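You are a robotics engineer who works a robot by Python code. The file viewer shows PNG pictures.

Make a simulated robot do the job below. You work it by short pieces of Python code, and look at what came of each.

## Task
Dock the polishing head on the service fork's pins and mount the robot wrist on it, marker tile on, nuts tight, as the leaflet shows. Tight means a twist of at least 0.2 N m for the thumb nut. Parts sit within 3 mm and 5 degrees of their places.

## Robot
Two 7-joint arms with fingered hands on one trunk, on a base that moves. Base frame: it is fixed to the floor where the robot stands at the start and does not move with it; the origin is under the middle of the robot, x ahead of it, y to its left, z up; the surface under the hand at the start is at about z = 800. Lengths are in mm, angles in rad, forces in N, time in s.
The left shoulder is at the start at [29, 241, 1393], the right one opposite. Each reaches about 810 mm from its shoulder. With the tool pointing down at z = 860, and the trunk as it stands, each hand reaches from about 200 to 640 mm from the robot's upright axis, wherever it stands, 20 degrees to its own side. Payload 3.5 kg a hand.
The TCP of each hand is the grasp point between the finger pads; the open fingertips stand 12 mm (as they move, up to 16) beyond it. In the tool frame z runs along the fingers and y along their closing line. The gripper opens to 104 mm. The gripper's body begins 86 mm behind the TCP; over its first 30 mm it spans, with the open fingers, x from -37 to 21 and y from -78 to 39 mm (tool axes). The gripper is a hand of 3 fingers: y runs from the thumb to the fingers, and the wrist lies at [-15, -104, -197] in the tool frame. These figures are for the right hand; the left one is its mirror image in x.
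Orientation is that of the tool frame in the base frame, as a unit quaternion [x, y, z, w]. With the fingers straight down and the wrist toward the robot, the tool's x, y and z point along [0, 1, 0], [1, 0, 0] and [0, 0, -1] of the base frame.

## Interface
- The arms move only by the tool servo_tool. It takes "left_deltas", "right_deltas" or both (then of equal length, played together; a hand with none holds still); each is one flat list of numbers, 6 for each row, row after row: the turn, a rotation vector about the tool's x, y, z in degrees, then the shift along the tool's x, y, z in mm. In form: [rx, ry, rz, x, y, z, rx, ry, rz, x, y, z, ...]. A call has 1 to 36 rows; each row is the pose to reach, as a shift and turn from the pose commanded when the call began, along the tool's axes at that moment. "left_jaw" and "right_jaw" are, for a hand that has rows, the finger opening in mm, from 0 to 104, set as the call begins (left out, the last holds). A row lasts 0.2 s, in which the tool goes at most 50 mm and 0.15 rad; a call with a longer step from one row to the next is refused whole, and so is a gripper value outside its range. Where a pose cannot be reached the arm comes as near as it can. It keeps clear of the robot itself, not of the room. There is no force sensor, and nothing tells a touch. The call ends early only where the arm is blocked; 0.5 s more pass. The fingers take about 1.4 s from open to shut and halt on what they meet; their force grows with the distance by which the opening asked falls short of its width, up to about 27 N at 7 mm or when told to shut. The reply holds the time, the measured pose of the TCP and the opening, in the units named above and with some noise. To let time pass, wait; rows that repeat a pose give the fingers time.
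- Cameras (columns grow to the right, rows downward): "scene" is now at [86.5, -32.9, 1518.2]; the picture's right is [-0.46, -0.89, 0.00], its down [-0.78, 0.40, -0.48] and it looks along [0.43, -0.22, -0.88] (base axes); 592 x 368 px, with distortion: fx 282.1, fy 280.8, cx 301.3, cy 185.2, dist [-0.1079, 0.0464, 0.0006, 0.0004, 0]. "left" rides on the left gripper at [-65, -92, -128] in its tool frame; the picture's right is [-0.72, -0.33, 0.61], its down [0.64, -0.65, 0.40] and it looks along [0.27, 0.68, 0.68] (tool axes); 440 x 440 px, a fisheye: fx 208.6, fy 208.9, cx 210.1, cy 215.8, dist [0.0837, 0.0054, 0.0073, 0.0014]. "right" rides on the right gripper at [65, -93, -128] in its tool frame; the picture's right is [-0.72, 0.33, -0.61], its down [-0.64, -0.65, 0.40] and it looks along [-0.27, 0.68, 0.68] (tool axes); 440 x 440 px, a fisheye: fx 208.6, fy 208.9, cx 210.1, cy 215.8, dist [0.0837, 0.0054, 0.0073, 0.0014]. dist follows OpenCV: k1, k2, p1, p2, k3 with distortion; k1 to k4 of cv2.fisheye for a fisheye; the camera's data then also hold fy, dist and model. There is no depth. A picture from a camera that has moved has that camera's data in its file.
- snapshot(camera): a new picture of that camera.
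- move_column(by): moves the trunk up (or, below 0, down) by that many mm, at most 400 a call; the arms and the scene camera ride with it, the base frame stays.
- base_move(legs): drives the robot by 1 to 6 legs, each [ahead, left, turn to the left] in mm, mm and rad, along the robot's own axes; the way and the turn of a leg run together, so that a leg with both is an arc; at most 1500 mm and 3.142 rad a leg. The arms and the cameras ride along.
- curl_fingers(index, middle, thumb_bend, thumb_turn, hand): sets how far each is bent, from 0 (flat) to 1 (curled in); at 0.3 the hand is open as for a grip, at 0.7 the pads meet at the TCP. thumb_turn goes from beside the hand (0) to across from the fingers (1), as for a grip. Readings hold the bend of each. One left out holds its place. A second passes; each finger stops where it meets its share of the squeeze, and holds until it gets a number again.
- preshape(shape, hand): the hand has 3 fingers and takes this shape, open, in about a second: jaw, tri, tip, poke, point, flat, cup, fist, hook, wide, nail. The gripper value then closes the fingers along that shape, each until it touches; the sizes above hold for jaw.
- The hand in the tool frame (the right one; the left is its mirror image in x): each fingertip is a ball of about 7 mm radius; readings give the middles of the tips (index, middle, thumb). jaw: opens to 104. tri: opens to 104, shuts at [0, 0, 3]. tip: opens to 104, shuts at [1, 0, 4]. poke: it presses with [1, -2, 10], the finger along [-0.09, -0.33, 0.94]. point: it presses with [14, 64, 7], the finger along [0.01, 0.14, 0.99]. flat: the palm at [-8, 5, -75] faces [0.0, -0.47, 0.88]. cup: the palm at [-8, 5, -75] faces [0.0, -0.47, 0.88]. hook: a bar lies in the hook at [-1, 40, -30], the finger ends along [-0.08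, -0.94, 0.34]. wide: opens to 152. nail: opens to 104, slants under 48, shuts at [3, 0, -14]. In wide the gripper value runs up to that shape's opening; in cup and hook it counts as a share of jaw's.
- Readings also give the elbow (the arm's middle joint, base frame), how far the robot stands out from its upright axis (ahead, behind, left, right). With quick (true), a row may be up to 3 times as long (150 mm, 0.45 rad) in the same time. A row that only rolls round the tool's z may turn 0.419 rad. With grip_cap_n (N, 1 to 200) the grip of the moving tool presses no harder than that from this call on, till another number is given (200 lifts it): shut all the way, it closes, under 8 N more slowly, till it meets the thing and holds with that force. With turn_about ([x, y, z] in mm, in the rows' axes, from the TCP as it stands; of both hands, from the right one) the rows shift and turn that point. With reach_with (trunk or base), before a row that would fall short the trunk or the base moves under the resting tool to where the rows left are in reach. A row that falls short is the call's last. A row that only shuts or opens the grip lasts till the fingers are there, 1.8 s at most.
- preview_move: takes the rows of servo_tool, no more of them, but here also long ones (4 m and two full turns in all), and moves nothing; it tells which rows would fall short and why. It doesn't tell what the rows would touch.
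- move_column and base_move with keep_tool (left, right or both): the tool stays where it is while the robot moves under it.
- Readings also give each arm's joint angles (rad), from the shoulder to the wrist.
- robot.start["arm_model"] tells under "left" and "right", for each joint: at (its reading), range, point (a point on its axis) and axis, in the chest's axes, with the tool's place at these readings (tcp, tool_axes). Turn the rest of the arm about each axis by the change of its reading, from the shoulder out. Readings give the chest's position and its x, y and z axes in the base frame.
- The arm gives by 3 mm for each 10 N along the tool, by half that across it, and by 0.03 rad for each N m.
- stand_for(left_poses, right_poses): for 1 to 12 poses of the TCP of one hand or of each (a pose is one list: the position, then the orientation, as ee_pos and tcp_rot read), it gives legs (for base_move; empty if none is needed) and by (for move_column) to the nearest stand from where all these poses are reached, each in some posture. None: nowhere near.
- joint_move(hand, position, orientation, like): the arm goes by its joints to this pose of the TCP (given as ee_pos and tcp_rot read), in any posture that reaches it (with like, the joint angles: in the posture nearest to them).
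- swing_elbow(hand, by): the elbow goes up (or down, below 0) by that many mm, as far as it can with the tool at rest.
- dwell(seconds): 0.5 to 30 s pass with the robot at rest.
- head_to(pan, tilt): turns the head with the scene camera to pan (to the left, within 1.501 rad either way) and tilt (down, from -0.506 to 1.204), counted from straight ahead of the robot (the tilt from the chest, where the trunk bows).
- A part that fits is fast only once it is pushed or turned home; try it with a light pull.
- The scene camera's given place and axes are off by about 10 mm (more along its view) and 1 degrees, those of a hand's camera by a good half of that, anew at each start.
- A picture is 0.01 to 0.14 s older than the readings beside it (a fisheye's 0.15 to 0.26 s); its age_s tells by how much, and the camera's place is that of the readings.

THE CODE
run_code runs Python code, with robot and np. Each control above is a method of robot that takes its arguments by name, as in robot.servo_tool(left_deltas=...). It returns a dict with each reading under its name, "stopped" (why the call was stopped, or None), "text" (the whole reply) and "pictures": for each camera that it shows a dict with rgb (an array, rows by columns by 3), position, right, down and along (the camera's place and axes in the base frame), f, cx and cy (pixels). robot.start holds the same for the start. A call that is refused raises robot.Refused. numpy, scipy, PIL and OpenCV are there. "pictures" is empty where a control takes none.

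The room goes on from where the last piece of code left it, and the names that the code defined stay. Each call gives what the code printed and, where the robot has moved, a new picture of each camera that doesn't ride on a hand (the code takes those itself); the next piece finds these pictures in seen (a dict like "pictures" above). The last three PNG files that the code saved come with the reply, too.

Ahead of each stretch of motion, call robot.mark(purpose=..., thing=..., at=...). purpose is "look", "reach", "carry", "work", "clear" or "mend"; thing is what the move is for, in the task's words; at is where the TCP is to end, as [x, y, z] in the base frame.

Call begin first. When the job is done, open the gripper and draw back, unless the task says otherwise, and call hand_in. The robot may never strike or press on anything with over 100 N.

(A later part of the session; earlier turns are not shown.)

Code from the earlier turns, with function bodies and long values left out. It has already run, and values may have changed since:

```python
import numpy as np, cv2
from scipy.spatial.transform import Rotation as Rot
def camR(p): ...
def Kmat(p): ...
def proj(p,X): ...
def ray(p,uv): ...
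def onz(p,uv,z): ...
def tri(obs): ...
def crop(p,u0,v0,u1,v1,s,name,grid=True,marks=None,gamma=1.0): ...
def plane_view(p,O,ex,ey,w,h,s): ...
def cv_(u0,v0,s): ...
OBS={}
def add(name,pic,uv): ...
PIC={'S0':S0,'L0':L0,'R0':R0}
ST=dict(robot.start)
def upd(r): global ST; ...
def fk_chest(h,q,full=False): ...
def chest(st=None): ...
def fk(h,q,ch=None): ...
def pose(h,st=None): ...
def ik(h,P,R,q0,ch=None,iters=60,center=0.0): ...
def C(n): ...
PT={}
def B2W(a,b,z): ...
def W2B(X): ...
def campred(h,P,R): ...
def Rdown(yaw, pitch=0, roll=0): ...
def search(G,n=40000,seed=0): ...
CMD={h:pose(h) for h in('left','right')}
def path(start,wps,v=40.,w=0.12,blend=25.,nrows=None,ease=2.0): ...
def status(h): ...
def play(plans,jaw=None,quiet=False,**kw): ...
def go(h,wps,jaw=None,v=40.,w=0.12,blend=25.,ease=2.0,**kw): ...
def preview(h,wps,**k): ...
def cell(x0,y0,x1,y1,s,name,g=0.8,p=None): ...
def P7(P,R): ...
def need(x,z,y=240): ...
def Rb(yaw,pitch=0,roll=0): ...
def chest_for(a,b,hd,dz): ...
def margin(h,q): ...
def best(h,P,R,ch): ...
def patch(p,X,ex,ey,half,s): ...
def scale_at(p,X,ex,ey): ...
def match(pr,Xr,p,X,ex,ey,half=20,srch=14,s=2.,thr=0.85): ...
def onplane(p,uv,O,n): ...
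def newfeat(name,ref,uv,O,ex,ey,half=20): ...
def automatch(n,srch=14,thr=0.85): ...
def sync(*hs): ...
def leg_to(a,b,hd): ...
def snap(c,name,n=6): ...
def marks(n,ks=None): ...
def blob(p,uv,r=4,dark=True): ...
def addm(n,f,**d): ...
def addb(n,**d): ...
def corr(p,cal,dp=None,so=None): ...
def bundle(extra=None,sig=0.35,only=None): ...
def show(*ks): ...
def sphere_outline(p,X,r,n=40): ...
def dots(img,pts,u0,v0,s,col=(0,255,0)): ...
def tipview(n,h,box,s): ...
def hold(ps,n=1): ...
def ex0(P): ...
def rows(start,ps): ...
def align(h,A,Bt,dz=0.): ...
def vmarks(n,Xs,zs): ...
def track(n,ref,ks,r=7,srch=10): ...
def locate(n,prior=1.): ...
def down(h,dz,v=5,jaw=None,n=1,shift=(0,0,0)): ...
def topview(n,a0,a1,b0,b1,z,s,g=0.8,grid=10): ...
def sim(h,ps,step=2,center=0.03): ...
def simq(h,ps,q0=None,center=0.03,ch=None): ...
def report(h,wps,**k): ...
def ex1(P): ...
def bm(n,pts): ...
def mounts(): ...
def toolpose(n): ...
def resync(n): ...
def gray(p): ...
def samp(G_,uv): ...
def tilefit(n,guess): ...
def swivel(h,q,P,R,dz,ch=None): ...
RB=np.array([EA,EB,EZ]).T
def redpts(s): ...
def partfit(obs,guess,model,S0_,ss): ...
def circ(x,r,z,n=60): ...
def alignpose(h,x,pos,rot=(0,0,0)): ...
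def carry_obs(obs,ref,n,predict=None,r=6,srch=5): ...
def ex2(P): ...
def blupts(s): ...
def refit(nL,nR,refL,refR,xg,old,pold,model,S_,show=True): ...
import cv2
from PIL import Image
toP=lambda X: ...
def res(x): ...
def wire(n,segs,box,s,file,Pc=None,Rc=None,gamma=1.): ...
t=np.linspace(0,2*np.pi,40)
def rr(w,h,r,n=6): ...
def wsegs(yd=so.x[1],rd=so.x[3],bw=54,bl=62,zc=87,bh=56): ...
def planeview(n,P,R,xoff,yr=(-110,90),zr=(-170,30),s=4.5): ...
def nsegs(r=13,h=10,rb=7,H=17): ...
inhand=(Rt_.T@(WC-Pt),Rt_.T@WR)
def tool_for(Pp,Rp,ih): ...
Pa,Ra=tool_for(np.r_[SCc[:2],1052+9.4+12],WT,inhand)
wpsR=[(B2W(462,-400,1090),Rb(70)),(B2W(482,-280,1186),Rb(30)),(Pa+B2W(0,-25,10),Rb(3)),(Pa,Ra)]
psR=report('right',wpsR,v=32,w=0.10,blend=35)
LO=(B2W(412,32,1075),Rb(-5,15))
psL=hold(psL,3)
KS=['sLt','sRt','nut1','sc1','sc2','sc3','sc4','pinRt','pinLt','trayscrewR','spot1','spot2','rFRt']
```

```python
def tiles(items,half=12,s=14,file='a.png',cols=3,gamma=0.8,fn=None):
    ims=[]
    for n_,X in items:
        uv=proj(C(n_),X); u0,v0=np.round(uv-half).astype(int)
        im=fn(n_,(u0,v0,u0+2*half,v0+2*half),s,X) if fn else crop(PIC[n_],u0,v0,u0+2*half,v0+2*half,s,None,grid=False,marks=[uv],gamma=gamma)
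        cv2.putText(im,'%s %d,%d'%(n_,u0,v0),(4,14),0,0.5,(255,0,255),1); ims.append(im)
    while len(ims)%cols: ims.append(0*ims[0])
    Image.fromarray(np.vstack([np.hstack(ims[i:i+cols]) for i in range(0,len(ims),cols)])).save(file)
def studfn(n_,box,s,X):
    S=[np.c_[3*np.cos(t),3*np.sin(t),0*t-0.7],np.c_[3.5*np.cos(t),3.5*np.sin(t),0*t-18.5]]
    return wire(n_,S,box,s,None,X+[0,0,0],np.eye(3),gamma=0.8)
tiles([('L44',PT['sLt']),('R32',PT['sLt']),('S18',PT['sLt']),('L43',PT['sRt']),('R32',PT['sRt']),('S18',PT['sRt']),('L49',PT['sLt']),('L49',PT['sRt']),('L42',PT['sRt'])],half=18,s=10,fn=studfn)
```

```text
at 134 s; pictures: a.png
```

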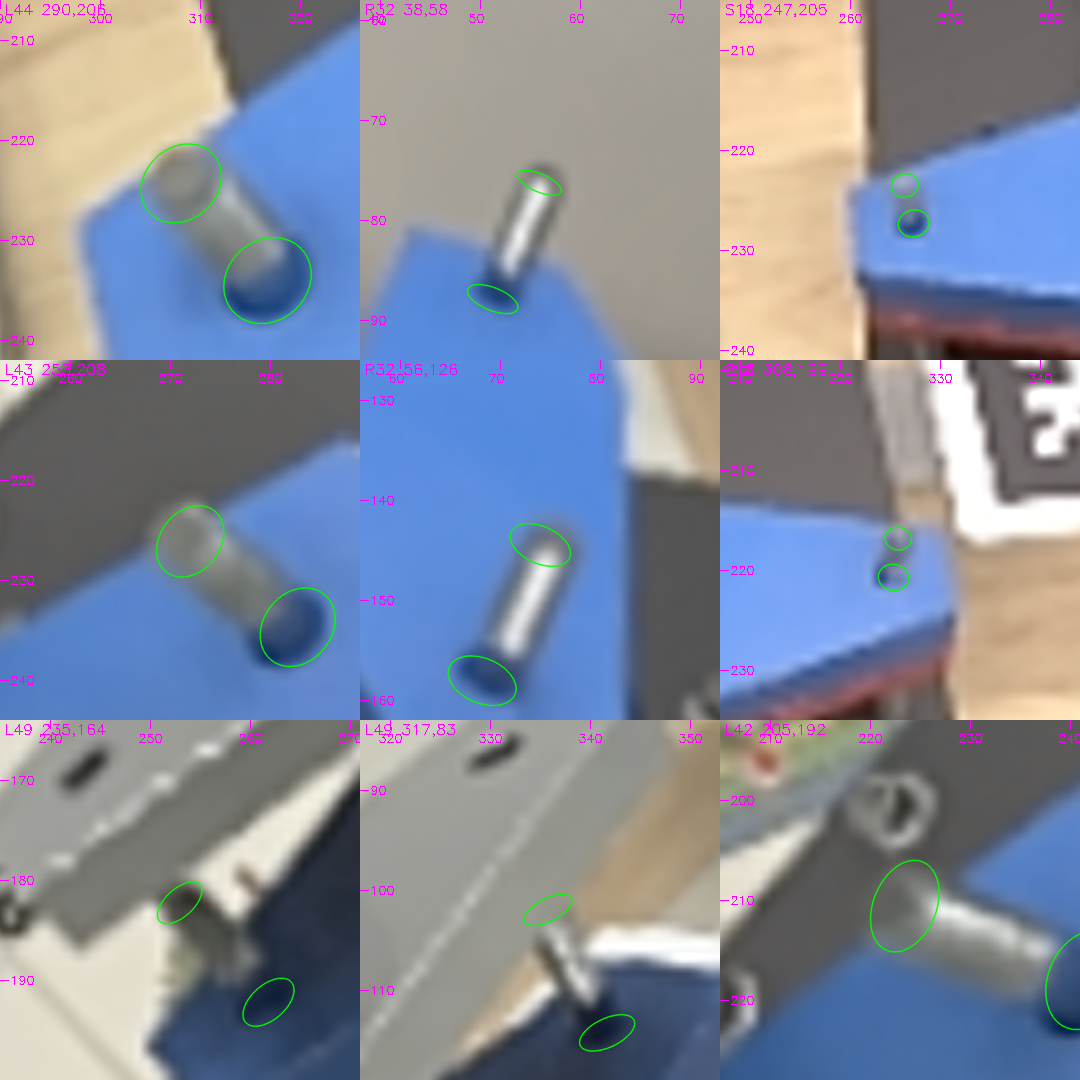

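```python
X,e=tri([(C('L43'),(271.6,225.8)),(C('R32'),(74.6,144.5)),(C('L42'),(223.0,210.5))]); print(W2B(X),e)
# near-field ties
def addb2(n_,k,r,dark=True):
    uv=proj(C(n_),PT[k]); q=np.array(blob(PIC[n_],tuple(uv),r,dark)); OBS[k]=[o for o in OBS[k] if o[0]!=n_]; add(k,n_,tuple(q)); print(n_,k,(q-uv).round(2))
addb2('L49','nut1',2.5); locate('L49',2)
a=crop(PIC['L49'],205,5,295,95,10,'a.png',gamma=0.8)
b=crop(PIC['S19'],255,190,340,235,12,'b.png',gamma=0.8)
for n_,uv,r_ in [('L49',(243.5,168.8),4),('L49',(330.4,86.3),4),('R37',(97.8,251.8),4.5),('S19',(265.5,219.3),2.6),('S19',(327.7,213),2.6)]:
    print(n_,np.round(blob(PIC[n_],uv,r_),2))
```

```text
[ 487.66 -178.79 1050.93] [[-0.1, 0.1], [-0.1, 0.0], [0.0, -0.2]]
L49 nut1 [-0.03 -0.04]
L49 24 med 0.08 max 0.42 [ 0.07  0.02 -0.04] [-0.12  1.3  -1.38]
L49 [243.51 168.98]
L49 [330.66  86.36]
R37 [ 97.73 252.06]
S19 [265.62 219.34]
S19 [327.6  213.03]
at 134 s; pictures: a.png, b.png
```

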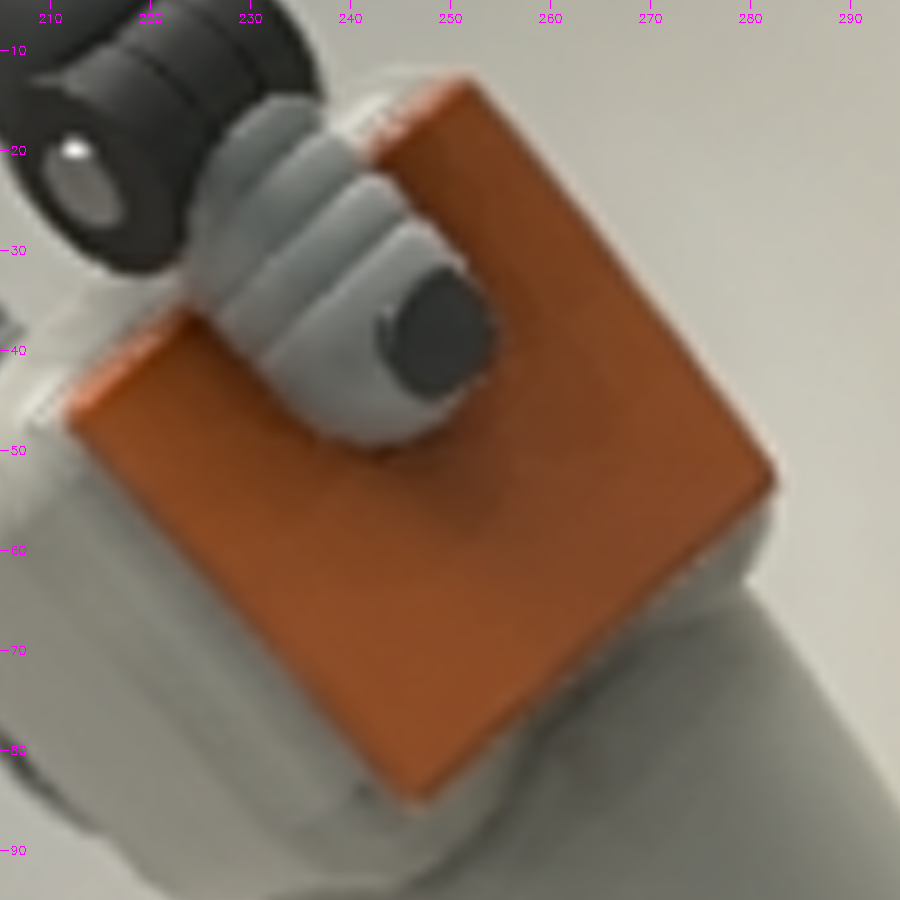

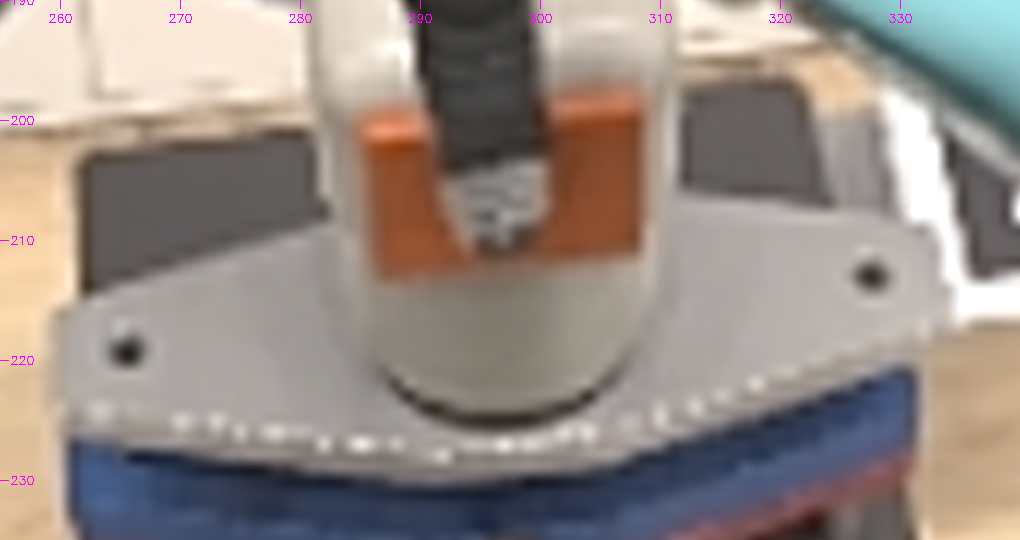

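```python
def wrpts(S): 
    d,yo,w,zt,zb=S
    return {'hL':(0,d,0),'hR':(0,-d,0),'TL':(-yo,w,zt),'TR':(-yo,-w,zt),'BL':(-yo,w,zb),'BR':(-yo,-w,zb)}
wo={'L49':{'hL':(243.5,168.98),'hR':(330.6,86.35),'TL':(211.5,46.2),'TR':(251.6,12.2),'BR':(283,53),'BL':(246.5,86)},
    'S19':{'hL':(265.62,219.34),'hR':(327.6,213.03),'TL':(285.2,201.2),'TR':(308.3,199),'BL':(286.5,213.5),'BR':(308.6,211.3)},
    'R37':{'hL':(97.75,252.0),'TL':(163.9,288.8),'BL':(140.1,297.1)}}
wo={n_:{k:np.array(v) for k,v in d.items()} for n_,d in wo.items()}
xw,pw=partfit(wo,[487,-111,1073],wrpts,np.array([68.05,32.8,21,108.2,65.8]),np.array([.1,.4,.5,.7,.7]))
WS=xw[6:]
print(W2B(pw['hL']),W2B(pw['hR']))
for k in('hL','hR'):
    X,e=tri([(C(n_),d[k]) for n_,d in wo.items() if k in d]); print(k,W2B(X),e)
```

```text
rot [-0.23  1.28 -0.69] pos [ 485.38 -112.8  1071.2 ] shape [ 68.03  32.69  21.07 106.85  66.37] sd [0.14 0.33 0.24 0.39 0.23 0.37]
{'L49': {'hL': [0.4, 0.4], 'hR': [0.0, -0.2], 'TL': [1.0, -1.1], 'TR': [-0.0, -0.4], 'BR': [0.3, -0.0], 'BL': [1.0, -0.9]}, 'S19': {'hL': [-0.3, -0.0], 'hR': [-0.3, -0.1], 'TL': [-0.2, 0.3], 'TR': [-0.1, 0.1], 'BL': [-0.2, -0.1], 'BR': [-0.5, -0.1]}, 'R37': {'hL': [-0.0, -0.4], 'TL': [-0.2, -1.0], 'BL': [-0.7, -0.7]}}
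[ 486.2   -44.78 1070.92] [ 484.56 -180.82 1071.49]
hL [ 485.59  -45.07 1071.79] [[0.3, -0.2], [-0.2, -0.0], [0.0, -0.0]]
hR [ 484.74 -181.22 1071.03] [[0.3, -0.1], [-0.1, -0.1]]
at 134 s; pictures: none, as the robot has not moved
```

```python
KS=['nut1','sc1','sc2','sc3','sc4','pinRt','pinLt','trayscrewR','spot1','spot2','knot','spot0']
tiles([('S19',PT['trayscrewR']),('S19',PT['spot1']),('S19',PT['spot2']),('S18',PT['sc1']),('S18',PT['sc2']),('S18',PT['nut1']),('L49',PT['trayscrewR']),('R37',PT['trayscrewR']),('R37',PT['spot1']),('R37',PT['spot2']),('R37',PT['sc1']),('R37',PT['sc3'])],half=10,s=13,cols=4)
```

```text
at 134 s; pictures: a.png
```

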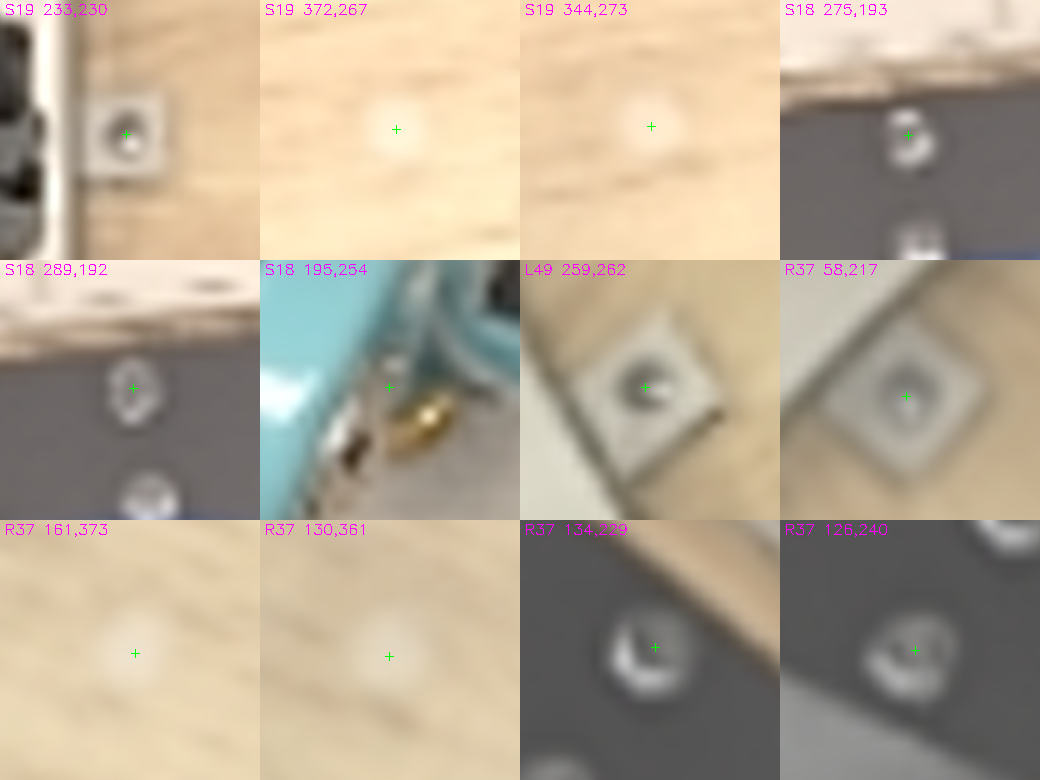

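```python
tg=alignpose('right',xw,(487.4,-110.8,1064.9),(0,0,0.19))
print(W2B(tg[0]-CMD['right'][0]))
r=play({'right':hold(path(CMD['right'],[tg],nrows=4,ease=1.5),2)})
snap('left','L50'); snap('right','R38'); snap('scene','S20')
for n_ in ['L50','R38','S20']:
    print(n_,automatch(n_,srch=6)); locate(n_,2)
def wrefit(new,old,ow,pold,xg):
    m=wrpts(WS); Rr=RB@Rot.from_rotvec(np.radians(xg[:3])).as_matrix(); pg={k:B2W(*xg[3:6])+Rr@np.array(v) for k,v in m.items()}; o={}
    for n_,ref in zip(new,old):
        o[n_]=carry_obs(ow[ref],ref,n_,{k:proj(C(n_),pg[k])-proj(C(ref),pold[k]) for k in ow[ref]},r=5,srch=5)
    x,p=partfit(o,xg[3:6],wrpts,WS,np.ones(5)*0.05)
    for k in('hL','hR'):
        X,e=tri([(C(n_),d[k]) for n_,d in o.items() if k in d]); print(k,W2B(X),e)
    return x,p,o
xw2,pw2,wo2=wrefit(['L50','S20','R38'],['L49','S19','R37'],wo,pw,np.array([0,0,.19,487.4,-110.8,1064.9]))
SL=PT['sLt']+B2W(0.05,0,0); SR=B2W(487.6,-178.85,1051.9)
def axisfn(n_,box,s,X):
    S=[np.c_[3*np.cos(t),3*np.sin(t),0*t-0.7],np.c_[3.5*np.cos(t),3.5*np.sin(t),0*t-18.5],np.c_[3.5*np.cos(t),3.5*np.sin(t),0*t+ZH-1052]]
    return wire(n_,S,box,s,None,X,np.eye(3),gamma=0.8)
ZH=xw2[5]
tiles([('L50',SL),('S20',SL),('R38',SL),('L50',SR),('S20',SR)],half=18,s=10,fn=axisfn)
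```

```text
[-0.29  1.78 -6.01]
right t 135.6 P [ 473.3 -197.2 1166. ] bench [ 500.93 -109.4  1166.  ] err [ 1.79 -1.56 -0.49] rot err [-0.08 -0.06 -0.26] w 89.3 q [ 0.56  0.15 -0.86  1.97  0.01 -1.77  0.86] chest [  59.3  -85.5 1474.8] stopped None
L50 24
L50 24 med 0.09 max 0.50 [ 0.06  0.01 -0.05] [-0.46  1.07 -1.25]
R38 29
R38 29 med 0.08 max 0.26 [ 0.17 -0.14 -0.06] [-0.8  -0.41  1.34]
S20 31
S20 31 med 0.06 max 0.56 [-0.02 -0.02 -0.01] [-0.1  -0.09 -0.35]
rot [-0.19  0.03  0.13] pos [ 488.2  -112.51 1064.94] shape [ 68.03  32.69  21.09 106.85  66.38] sd [0.14 0.19 0.23 0.31 0.23 0.2 ]
{'L50': {'hL': [0.3, -0.1], 'hR': [0.2, -0.3], 'TL': [1.0, -0.6], 'TR': [-0.4, -0.1], 'BR': [-0.2, 0.2], 'BL': [0.8, -0.5]}, 'S20': {'hL': [-0.5, -0.2], 'hR': [-0.6, -0.0], 'TL': [-0.0, 0.8], 'TR': [0.0, 0.1], 'BL': [0.0, 0.2], 'BR': [-0.6, 0.2]}, 'R38': {'hL': [-0.0, -0.2], 'TL': [0.1, -0.5], 'BL': [-0.6, -0.4]}}
hL [ 487.74  -44.77 1064.86] [[0.5, -0.3], [-0.4, -0.1], [0.1, 0.2]]
hR [ 489.15 -181.5  1064.24] [[0.5, -0.1], [-0.2, -0.2]]
at 136 s; pictures: scene, a.png
```

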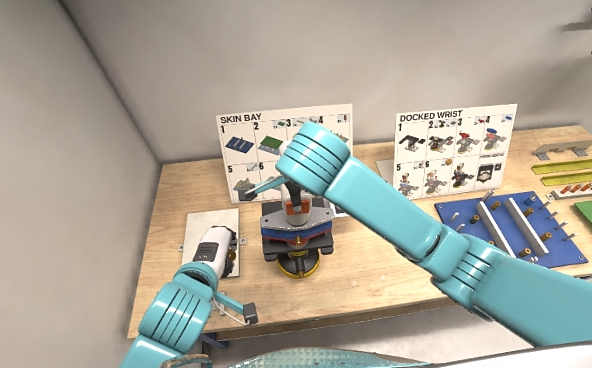

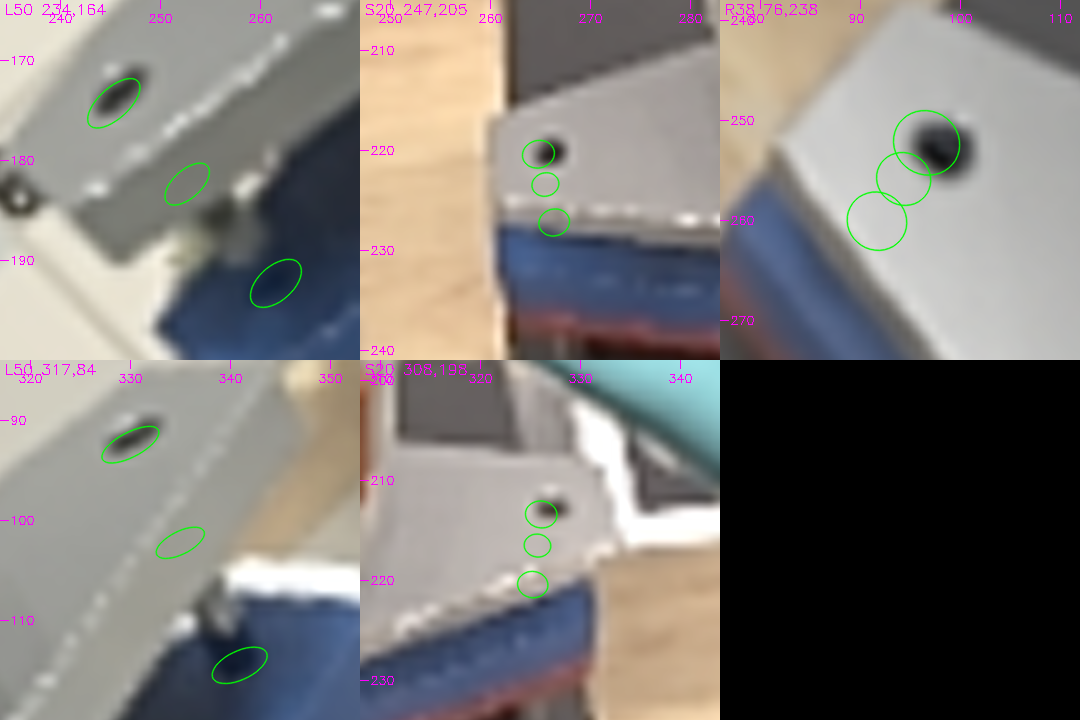

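```python
def outl(L=81.3,w=11.3,W=27.3,m=14,zs=(0,)):
    q=np.array([(-w,L),(w,L),(W,m),(W,-m),(w,-L),(-w,-L),(-W,-m),(-W,m),(-w,L)])
    return [np.c_[q,z+0*q[:,0]] for z in zs]
def holes(z=0): return [np.c_[3.5*np.cos(t),s*68.03+3.5*np.sin(t),z+0*t] for s in(1,-1)]
def both(n_,box,s,file,x,gamma=0.8):
    Rp=RB@Rot.from_rotvec(np.radians(x[:3])).as_matrix(); Pp=B2W(*x[3:6])
    Rq=RB@Rot.from_euler('z',0.19,degrees=True).as_matrix(); Pq=B2W(487.4,-110.8,1033.5)
    S=[(np.array(g)@Rp.T+Pp) for g in outl(zs=(0,-9.4))+holes()]+[(np.array(g)@Rq.T+Pq) for g in outl(zs=(0,-19.15))+holes()]
    return wire(n_,S,box,s,file,np.zeros(3),np.eye(3),gamma=gamma)
xt=np.array([0,0,.19,487.4,-110.8,1064.9])
both('L50',(225,150,295,225),13,'a.png',xt); both('L50',(305,70,375,140),13,'b.png',xt); both('S20',(252,200,340,245),12,'c.png',xt);
```

```text
at 136 s; pictures: a.png, b.png, c.png
```

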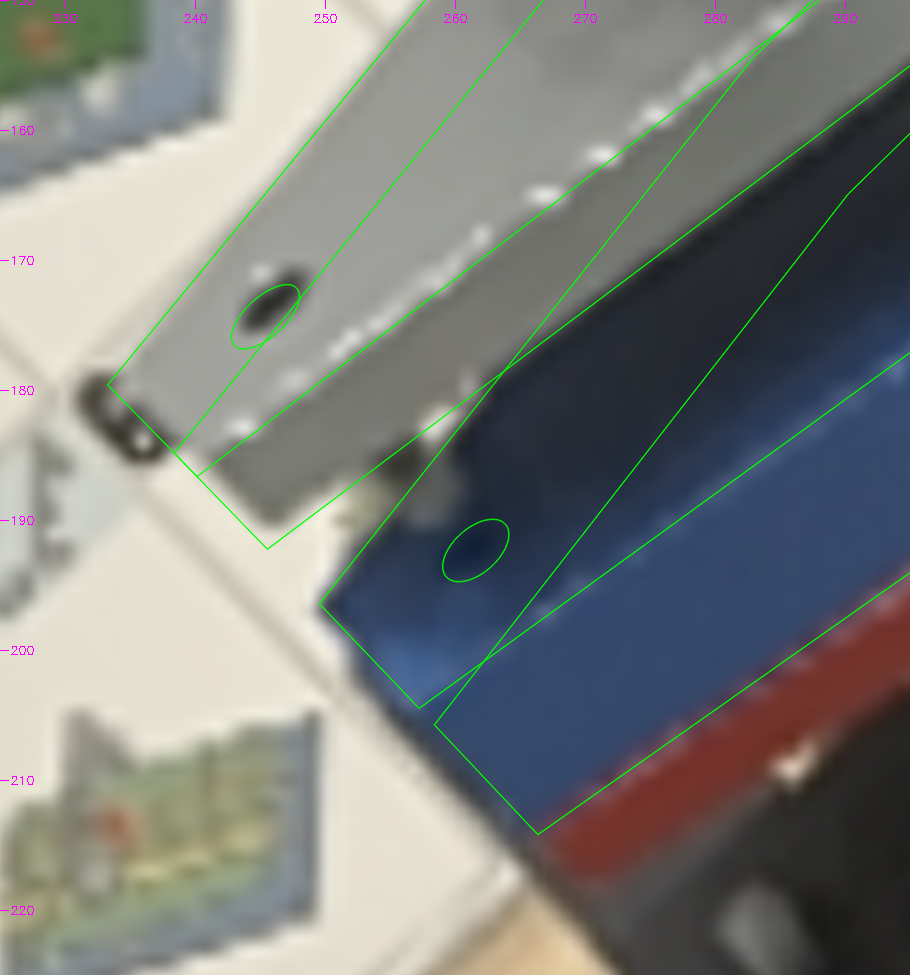

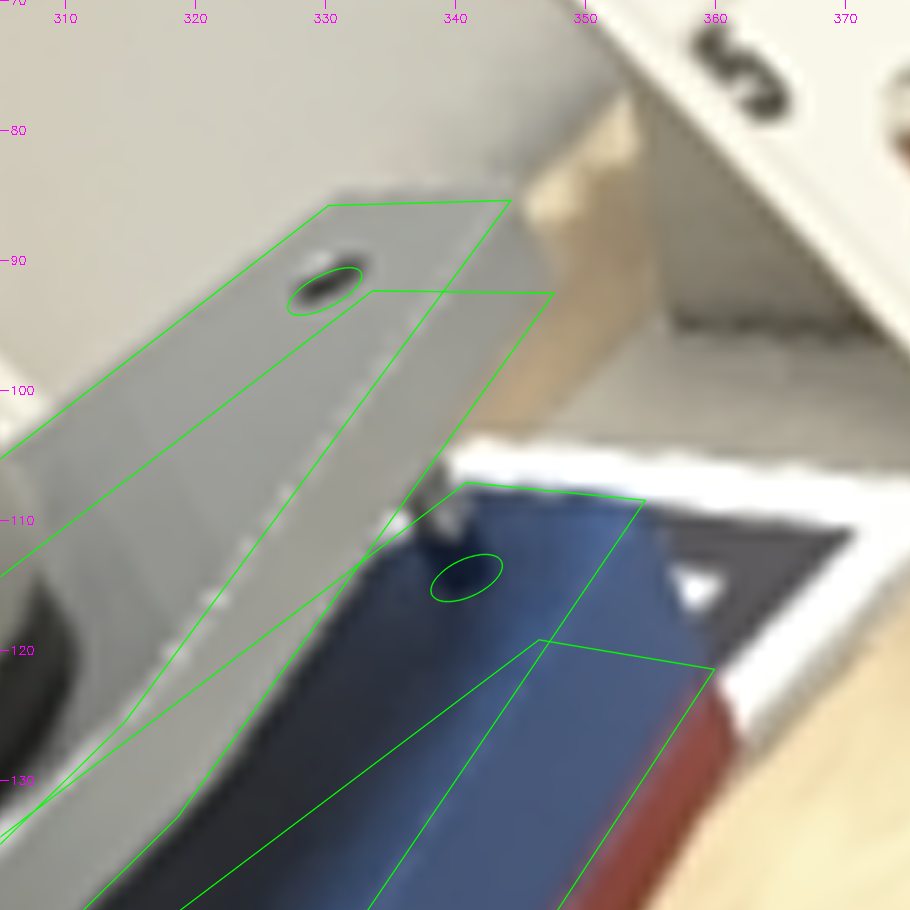

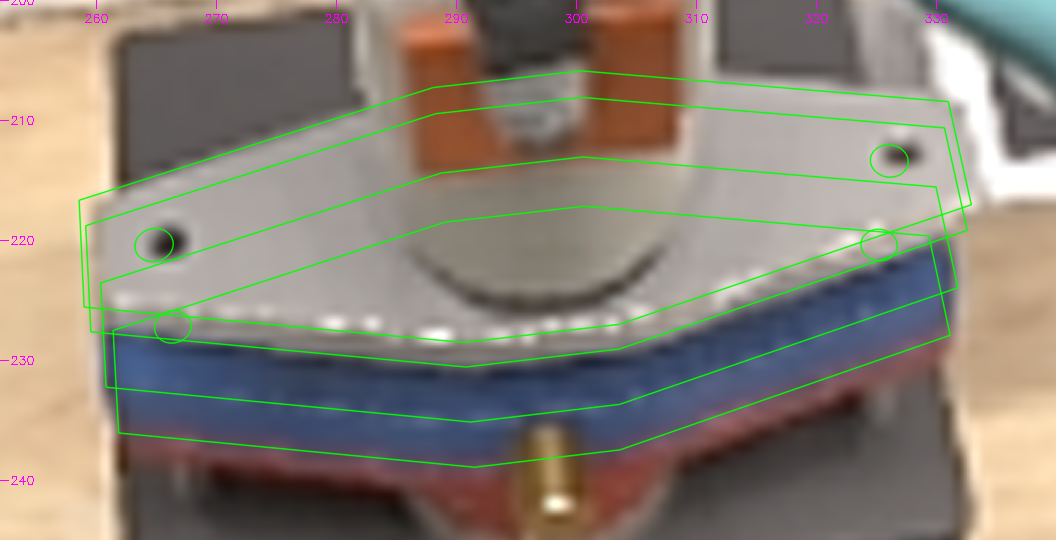

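```python
P,R=CMD['right']; tg=(P+B2W(-0.7,1.9,-1.0),R)
r=play({'right':hold(path(CMD['right'],[tg],nrows=2,ease=1),2)})
snap('left','L51'); snap('right','R39'); snap('scene','S21')
for n_ in ['L51','R39','S21']:
    print(n_,automatch(n_,srch=6)); locate(n_,2)
xw3,pw3,wo3=wrefit(['L51','S21','R39'],['L50','S20','R38'],wo2,pw2,np.array([0,0,.19,487.4,-110.8,1063.9]))
ZH=xw3[5]
tiles([('L51',SL),('S21',SL),('R39',SL),('L51',SR),('S21',SR)],half=18,s=10,fn=axisfn)
xt[5]=ZH; both('L51',(225,150,295,225),13,'b.png',xt);
```

```text
right t 136.5 P [ 471.9 -194.7 1165. ] bench [ 499.11 -107.19 1165.  ] err [ 0.74 -1.05 -0.49] rot err [-0.08 -0.06 -0.26] w 89.3 q [ 0.55  0.15 -0.87  1.97  0.   -1.76  0.87] chest [  59.3  -85.5 1474.8] stopped None
L51 24
L51 24 med 0.08 max 0.49 [ 0.06  0.01 -0.05] [-0.35  1.11 -1.3 ]
R39 27
R39 27 med 0.06 max 0.19 [-0.03  0.05 -0.08] [-0.72 -1.5   0.45]
S21 32
S21 32 med 0.07 max 0.59 [-0.02 -0.02 -0.  ] [-0.07 -0.09 -0.39]
rot [-0.32  0.06  0.31] pos [ 487.25 -110.61 1063.44] shape [ 68.02  32.69  21.07 106.85  66.38] sd [0.14 0.2  0.24 0.32 0.23 0.21]
{'L51': {'hL': [0.3, -0.1], 'hR': [0.1, -0.4], 'TL': [1.1, -0.7], 'TR': [-0.2, -0.2], 'BR': [-0.1, 0.1], 'BL': [0.9, -0.3]}, 'S21': {'hL': [-0.5, 0.1], 'hR': [-0.1, -0.0], 'TL': [0.1, 0.8], 'TR': [0.4, 0.3], 'BL': [0.3, 0.2], 'BR': [-0.3, 0.1]}, 'R39': {'hL': [-0.2, -0.3], 'TL': [-0.1, -0.9], 'BL': [-0.7, -1.0]}}
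hL [ 486.99  -43.01 1063.02] [[0.5, -0.4], [-0.3, 0.1], [0.2, -0.1]]
hR [ 488.14 -178.92 1063.14] [[0.2, -0.0], [-0.1, -0.1]]
at 137 s; pictures: scene, a.png, b.png
```

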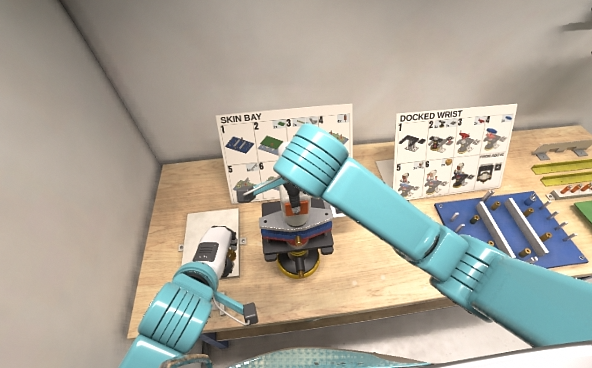

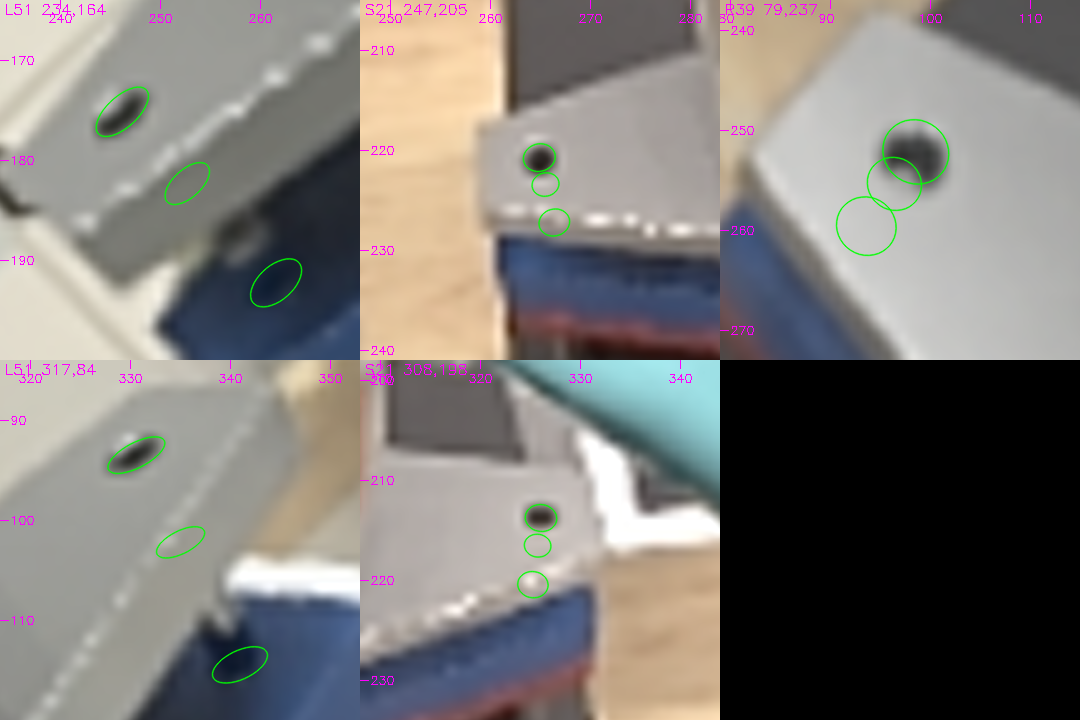

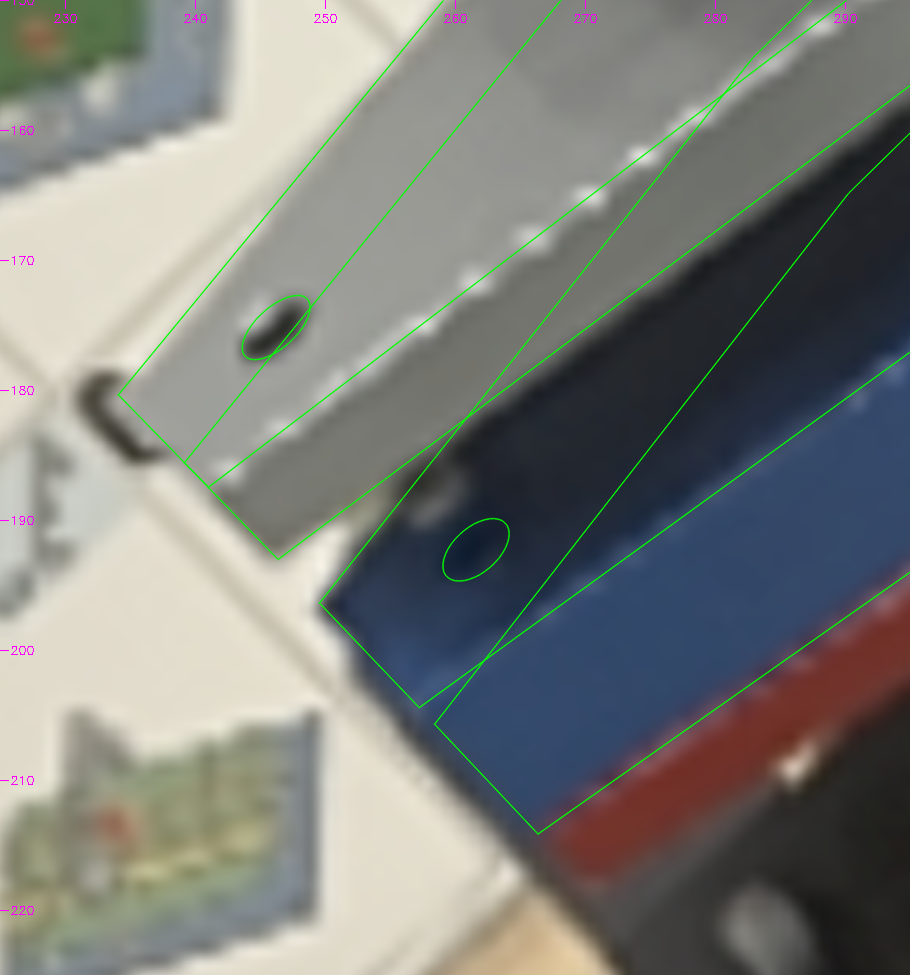

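```python
r=down('right',7,v=2.5,n=2,shift=B2W(0.1,0.1,0))
snap('left','L52'); snap('right','R40'); snap('scene','S22')
for n_ in ['L52','R40','S22']:
    print(n_,automatch(n_,srch=6)); locate(n_,2)
xw4,pw4,wo4=wrefit(['L52','S22','R40'],['L51','S21','R39'],wo3,pw3,np.array([0,0,.19,487.4,-110.8,1056.5]))
ZH=xw4[5]
tiles([('L52',SL),('S22',SL),('R40',SL),('L52',SR),('S22',SR)],half=18,s=10,fn=axisfn)
```

```text
right t 137.8 P [ 471.7 -194.9 1159.5] bench [ 498.95 -107.42 1159.5 ] err [ 0.42 -1.33  1.01] rot err [-0.08 -0.06 -0.26] w 89.3 q [ 0.54  0.15 -0.87  1.96 -0.01 -1.75  0.87] chest [  59.3  -85.5 1474.8] stopped None
L52 24
L52 24 med 0.09 max 0.49 [ 0.06  0.01 -0.05] [-0.42  1.11 -1.27]
R40 25
R40 25 med 0.07 max 0.14 [ 0.01 -0.01 -0.12] [-0.74 -0.86  0.62]
S22 33
S22 33 med 0.07 max 0.29 [-0.02 -0.02 -0.  ] [-0.07 -0.02 -0.37]
rot [-0.57 -0.04  0.37] pos [ 487.81 -110.65 1057.17] shape [ 68.02  32.69  21.08 106.85  66.38] sd [0.14 0.19 0.23 0.32 0.22 0.21]
{'L52': {'hL': [0.1, -0.1], 'hR': [0.1, -0.3], 'TL': [1.0, -0.7], 'TR': [-0.3, -0.2], 'BR': [-0.2, 0.1], 'BL': [0.8, -0.2]}, 'S22': {'hL': [-0.3, 0.1], 'hR': [0.0, -0.0], 'TL': [-0.0, 1.1], 'TR': [0.3, 0.2], 'BL': [0.4, 0.2], 'BR': [-0.2, 0.2]}, 'R40': {'hL': [-0.2, -0.3], 'TL': [0.0, -0.7], 'BL': [-0.6, -0.7]}}
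hL [ 487.45  -42.95 1056.41] [[0.3, -0.3], [-0.2, 0.1], [0.1, -0.1]]
hR [ 488.41 -178.58 1057.56] [[0.1, -0.0], [-0.0, -0.0]]
at 138 s; pictures: scene, a.png
```

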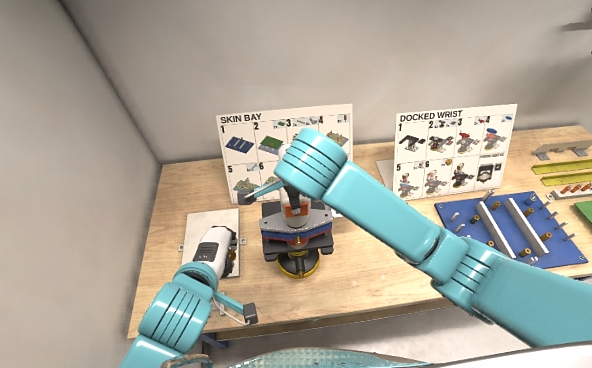

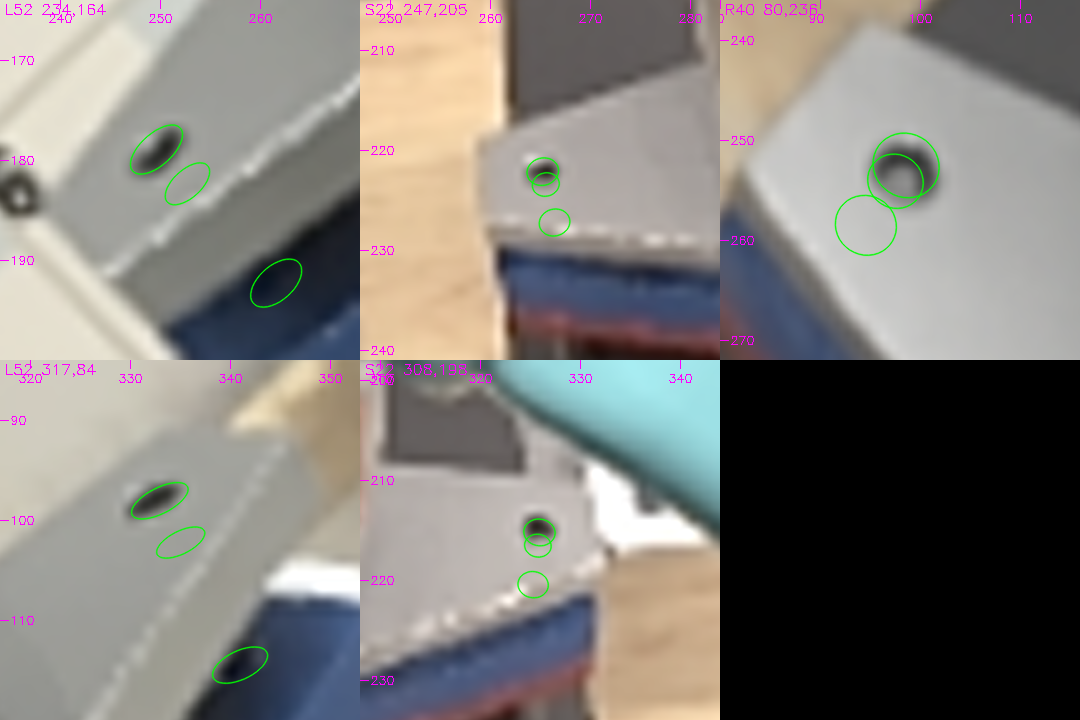

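```python
r=down('right',9,v=3.5,n=1,shift=B2W(-0.3,0,0))
if ST['right_ee_pos'][2]-CMD['right'][0][2]<2.2:
    r=down('right',7,v=3,n=2)
snap('left','L53'); snap('right','R41'); snap('scene','S23')
for n_ in ['L53','R41','S23']:
    print(n_,automatch(n_,srch=6)); locate(n_,2)
xt[5]=1042.9
both('L53',(225,70,385,230),6,'a.png',xt); crop(PIC['L53'],225,70,385,230,6,'b.png',gamma=0.8)
crop(PIC['R41'],55,210,205,345,6,'c.png',gamma=0.8)
```

```text
right t 138.9 P [ 471.8 -194.6 1150.4] bench [ 498.99 -107.11 1150.4 ] err [ 0.82 -1.09  0.91] rot err [ 0.    0.01 -0.26] w 89.3 q [ 0.53  0.15 -0.88  1.95 -0.02 -1.72  0.88] chest [  59.4  -85.5 1474.8] stopped None
right t 140.2 P [ 471.9 -195.9 1146. ] bench [ 499.32 -108.37 1146.  ] err [ 0.92 -2.39  3.51] rot err [ 0.08 -0.08 -0.1 ] w 89.9 q [ 0.52  0.16 -0.88  1.94 -0.02 -1.7   0.88] chest [  60.   -85.5 1474.6] stopped None
L53 25
L53 25 med 0.10 max 0.45 [ 0.05  0.01 -0.05] [-0.4   1.11 -1.19]
R41 26
R41 26 med 0.06 max 0.21 [-0.01 -0.04 -0.03] [ 0.41 -1.74 -0.39]
S23 35
S23 35 med 0.05 max 0.15 [-0.02 -0.01 -0.  ] [-0.07 -0.   -0.27]
at 140 s; pictures: scene, a.png, b.png, c.png
```

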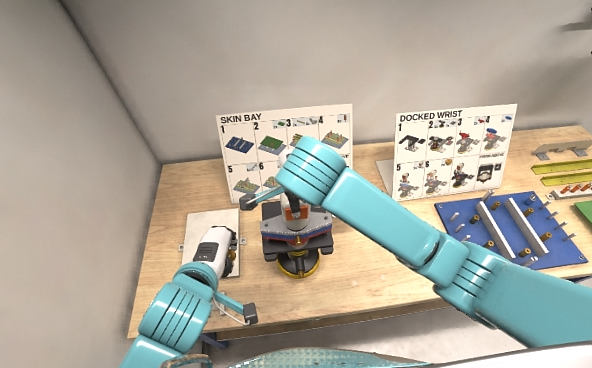

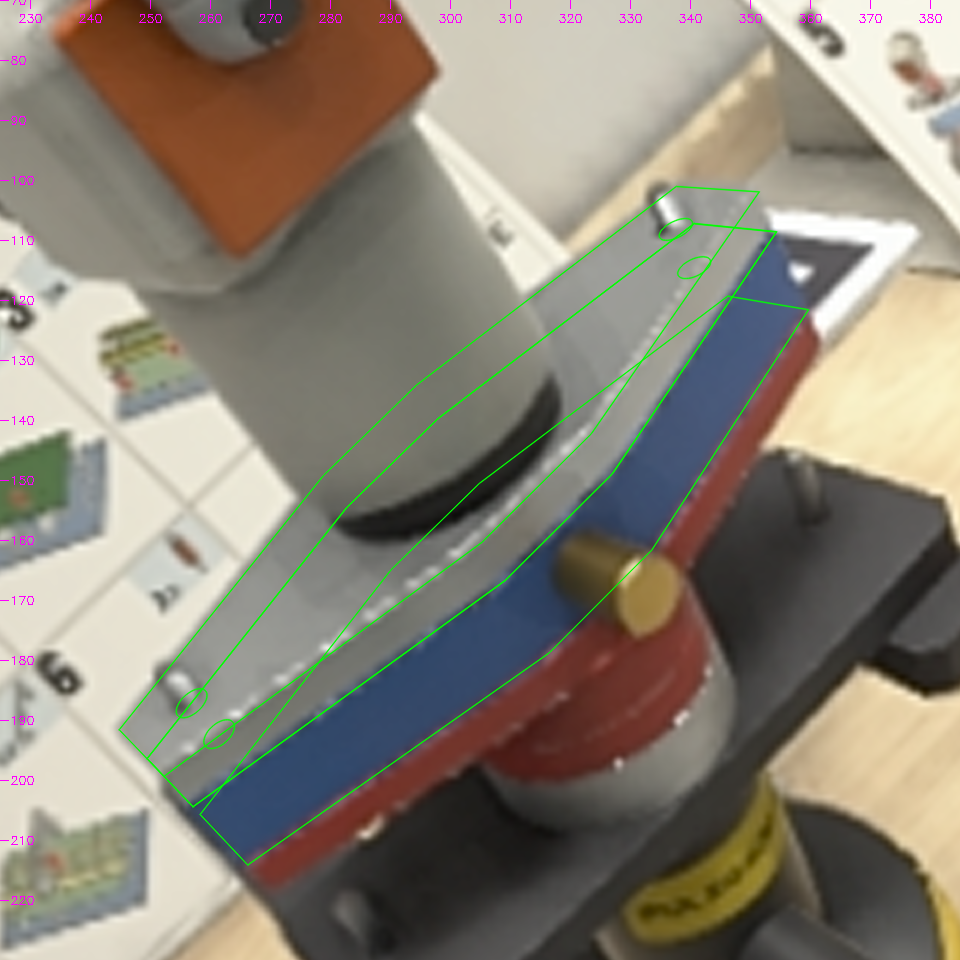

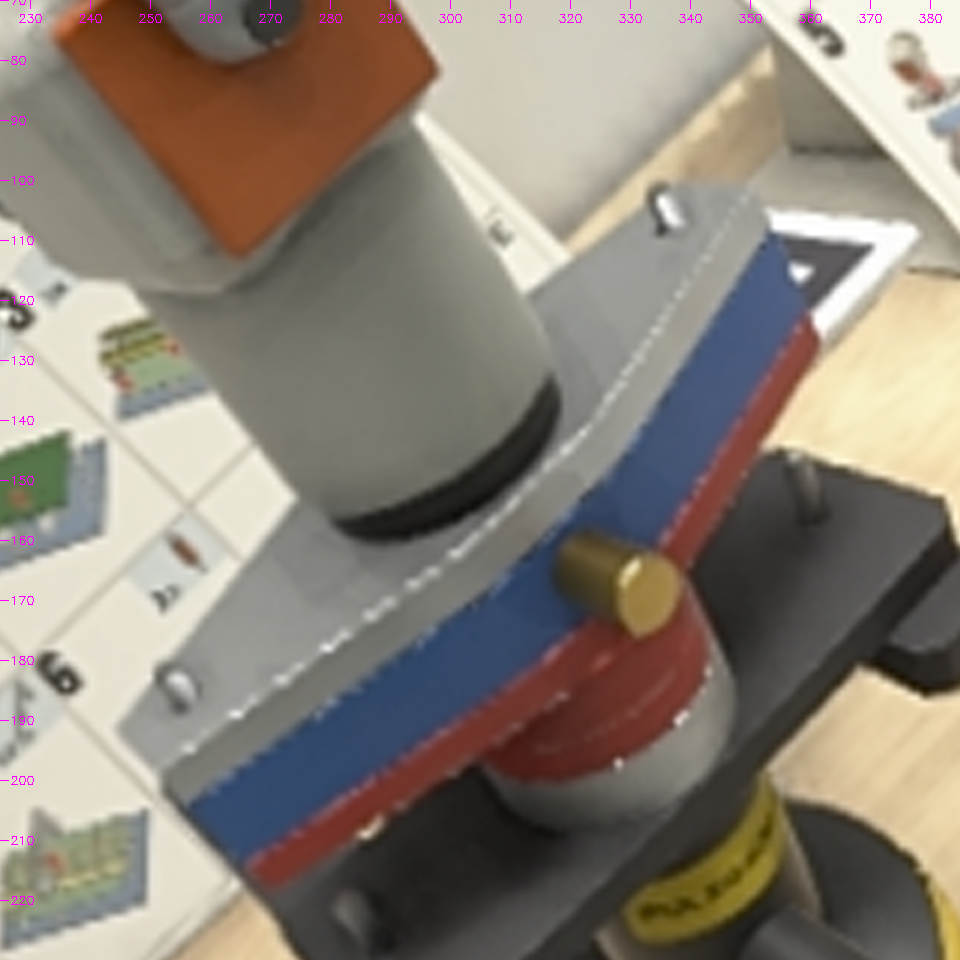

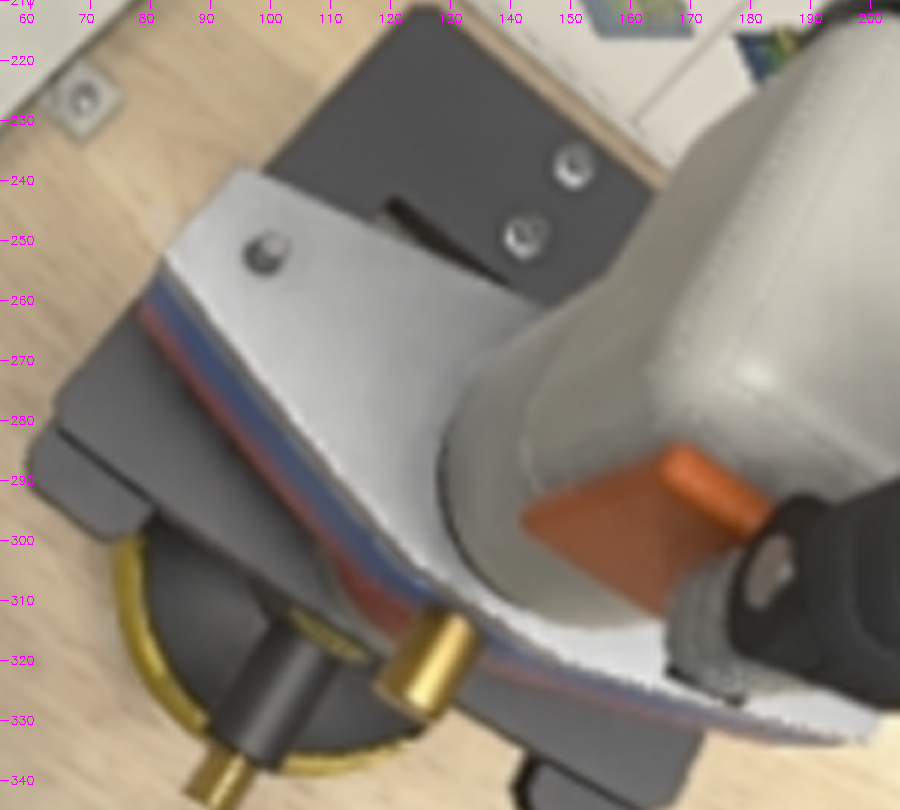

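```python
P47,R47=toolpose('L47'); u47=blob(PIC['L47'],(202.3,263.6),5); X=onz(C('L47'),u47,834.6); nh=R47.T@(X-P47); print(u47,nh)
u53=blob(PIC['L53'],(202.5,263.6),5); print(u53)
a=crop(PIC['L47'],180,235,235,290,9,None,gamma=0.7); b=crop(PIC['L53'],180,235,235,290,9,None,gamma=0.7); Image.fromarray(np.hstack([a,b])).save('a.png')
RO2=(B2W(412,-256,1075),Rb(5,15))
P,R=CMD['right']; Pm=P+np.array([0.5,-1.5,2.5])
wpsR=[(Pm+B2W(0,-20,10),R),(Pm+B2W(-3,-85,14),Rb(2,2)),(B2W(450,-250,1125),Rb(4,9)),RO2]
psR=[(Pm,R)]*2+path((Pm,R),wpsR,v=24,w=0.1,blend=18)
print(len(psR),simq('right',psR,center=0)[-1].round(2))
Rn=Rb(20); Pn=np.r_[SL[:2],1052+17+9]-Rn@nh
psL=path(CMD['left'],[(Pn+B2W(-25,28,10),Rb(14,4)),(Pn,Rn)],v=20,w=0.08,blend=15)
print(len(psL),simq('left',psL,center=0)[-1].round(2),W2B(Pn))
psL2=[CMD['left']]*(len(psR)-4)+psL
for i in range(0,len(psL2),2):
    pr=psR[min(i,len(psR)-1)]; print(i,W2B(pr[0]).round(),W2B(campred('right',*pr)['position']).round(),W2B(psL2[i][0]).round(),W2B(campred('left',*psL2[i])['position']).round())
```

```text
(np.float64(202.50525157547264), np.float64(263.924977493248)) [ 2.03 -2.45 -0.51]
(np.float64(203.01479166666664), np.float64(263.8444791666667))
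14 [  -0.11    0.74   -0.71    2.3    -0.28   -1.1     1.01    0.     87.95 -503.51 1238.09]
9 [   0.12   -0.3    -0.52    1.71   -0.68   -1.49    0.75    0.    151.23   63.48 1195.4 ] [ 490.13  -43.83 1077.49]
0 [ 499. -108. 1145.] [ 402.  -43. 1270.] [ 412.   32. 1075.] [ 284.  -22. 1176.]
2 [ 499. -113. 1148.] [ 402.  -49. 1272.] [ 412.   32. 1075.] [ 284.  -22. 1176.]
4 [ 498. -152. 1156.] [ 400.  -88. 1281.] [ 412.   32. 1075.] [ 284.  -22. 1176.]
6 [ 491. -196. 1156.] [ 391. -134. 1279.] [ 412.   32. 1075.] [ 284.  -22. 1176.]
8 [ 466. -229. 1137.] [ 357. -170. 1253.] [ 412.   32. 1075.] [ 284.  -22. 1176.]
10 [ 440. -251. 1111.] [ 321. -194. 1219.] [ 415.   29. 1076.] [ 289.  -27. 1178.]
12 [ 415. -255. 1079.] [ 289. -200. 1180.] [ 434.   13. 1080.] [ 322.  -57. 1191.]
14 [ 412. -256. 1075.] [ 285. -201. 1174.] [ 455.   -7. 1085.] [ 362.  -89. 1204.]
16 [ 412. -256. 1075.] [ 285. -201. 1174.] [ 478.  -30. 1082.] [ 405. -121. 1209.]
18 [ 412. -256. 1075.] [ 285. -201. 1174.] [ 490.  -44. 1077.] [ 425. -137. 1207.]
at 140 s; pictures: a.png
```

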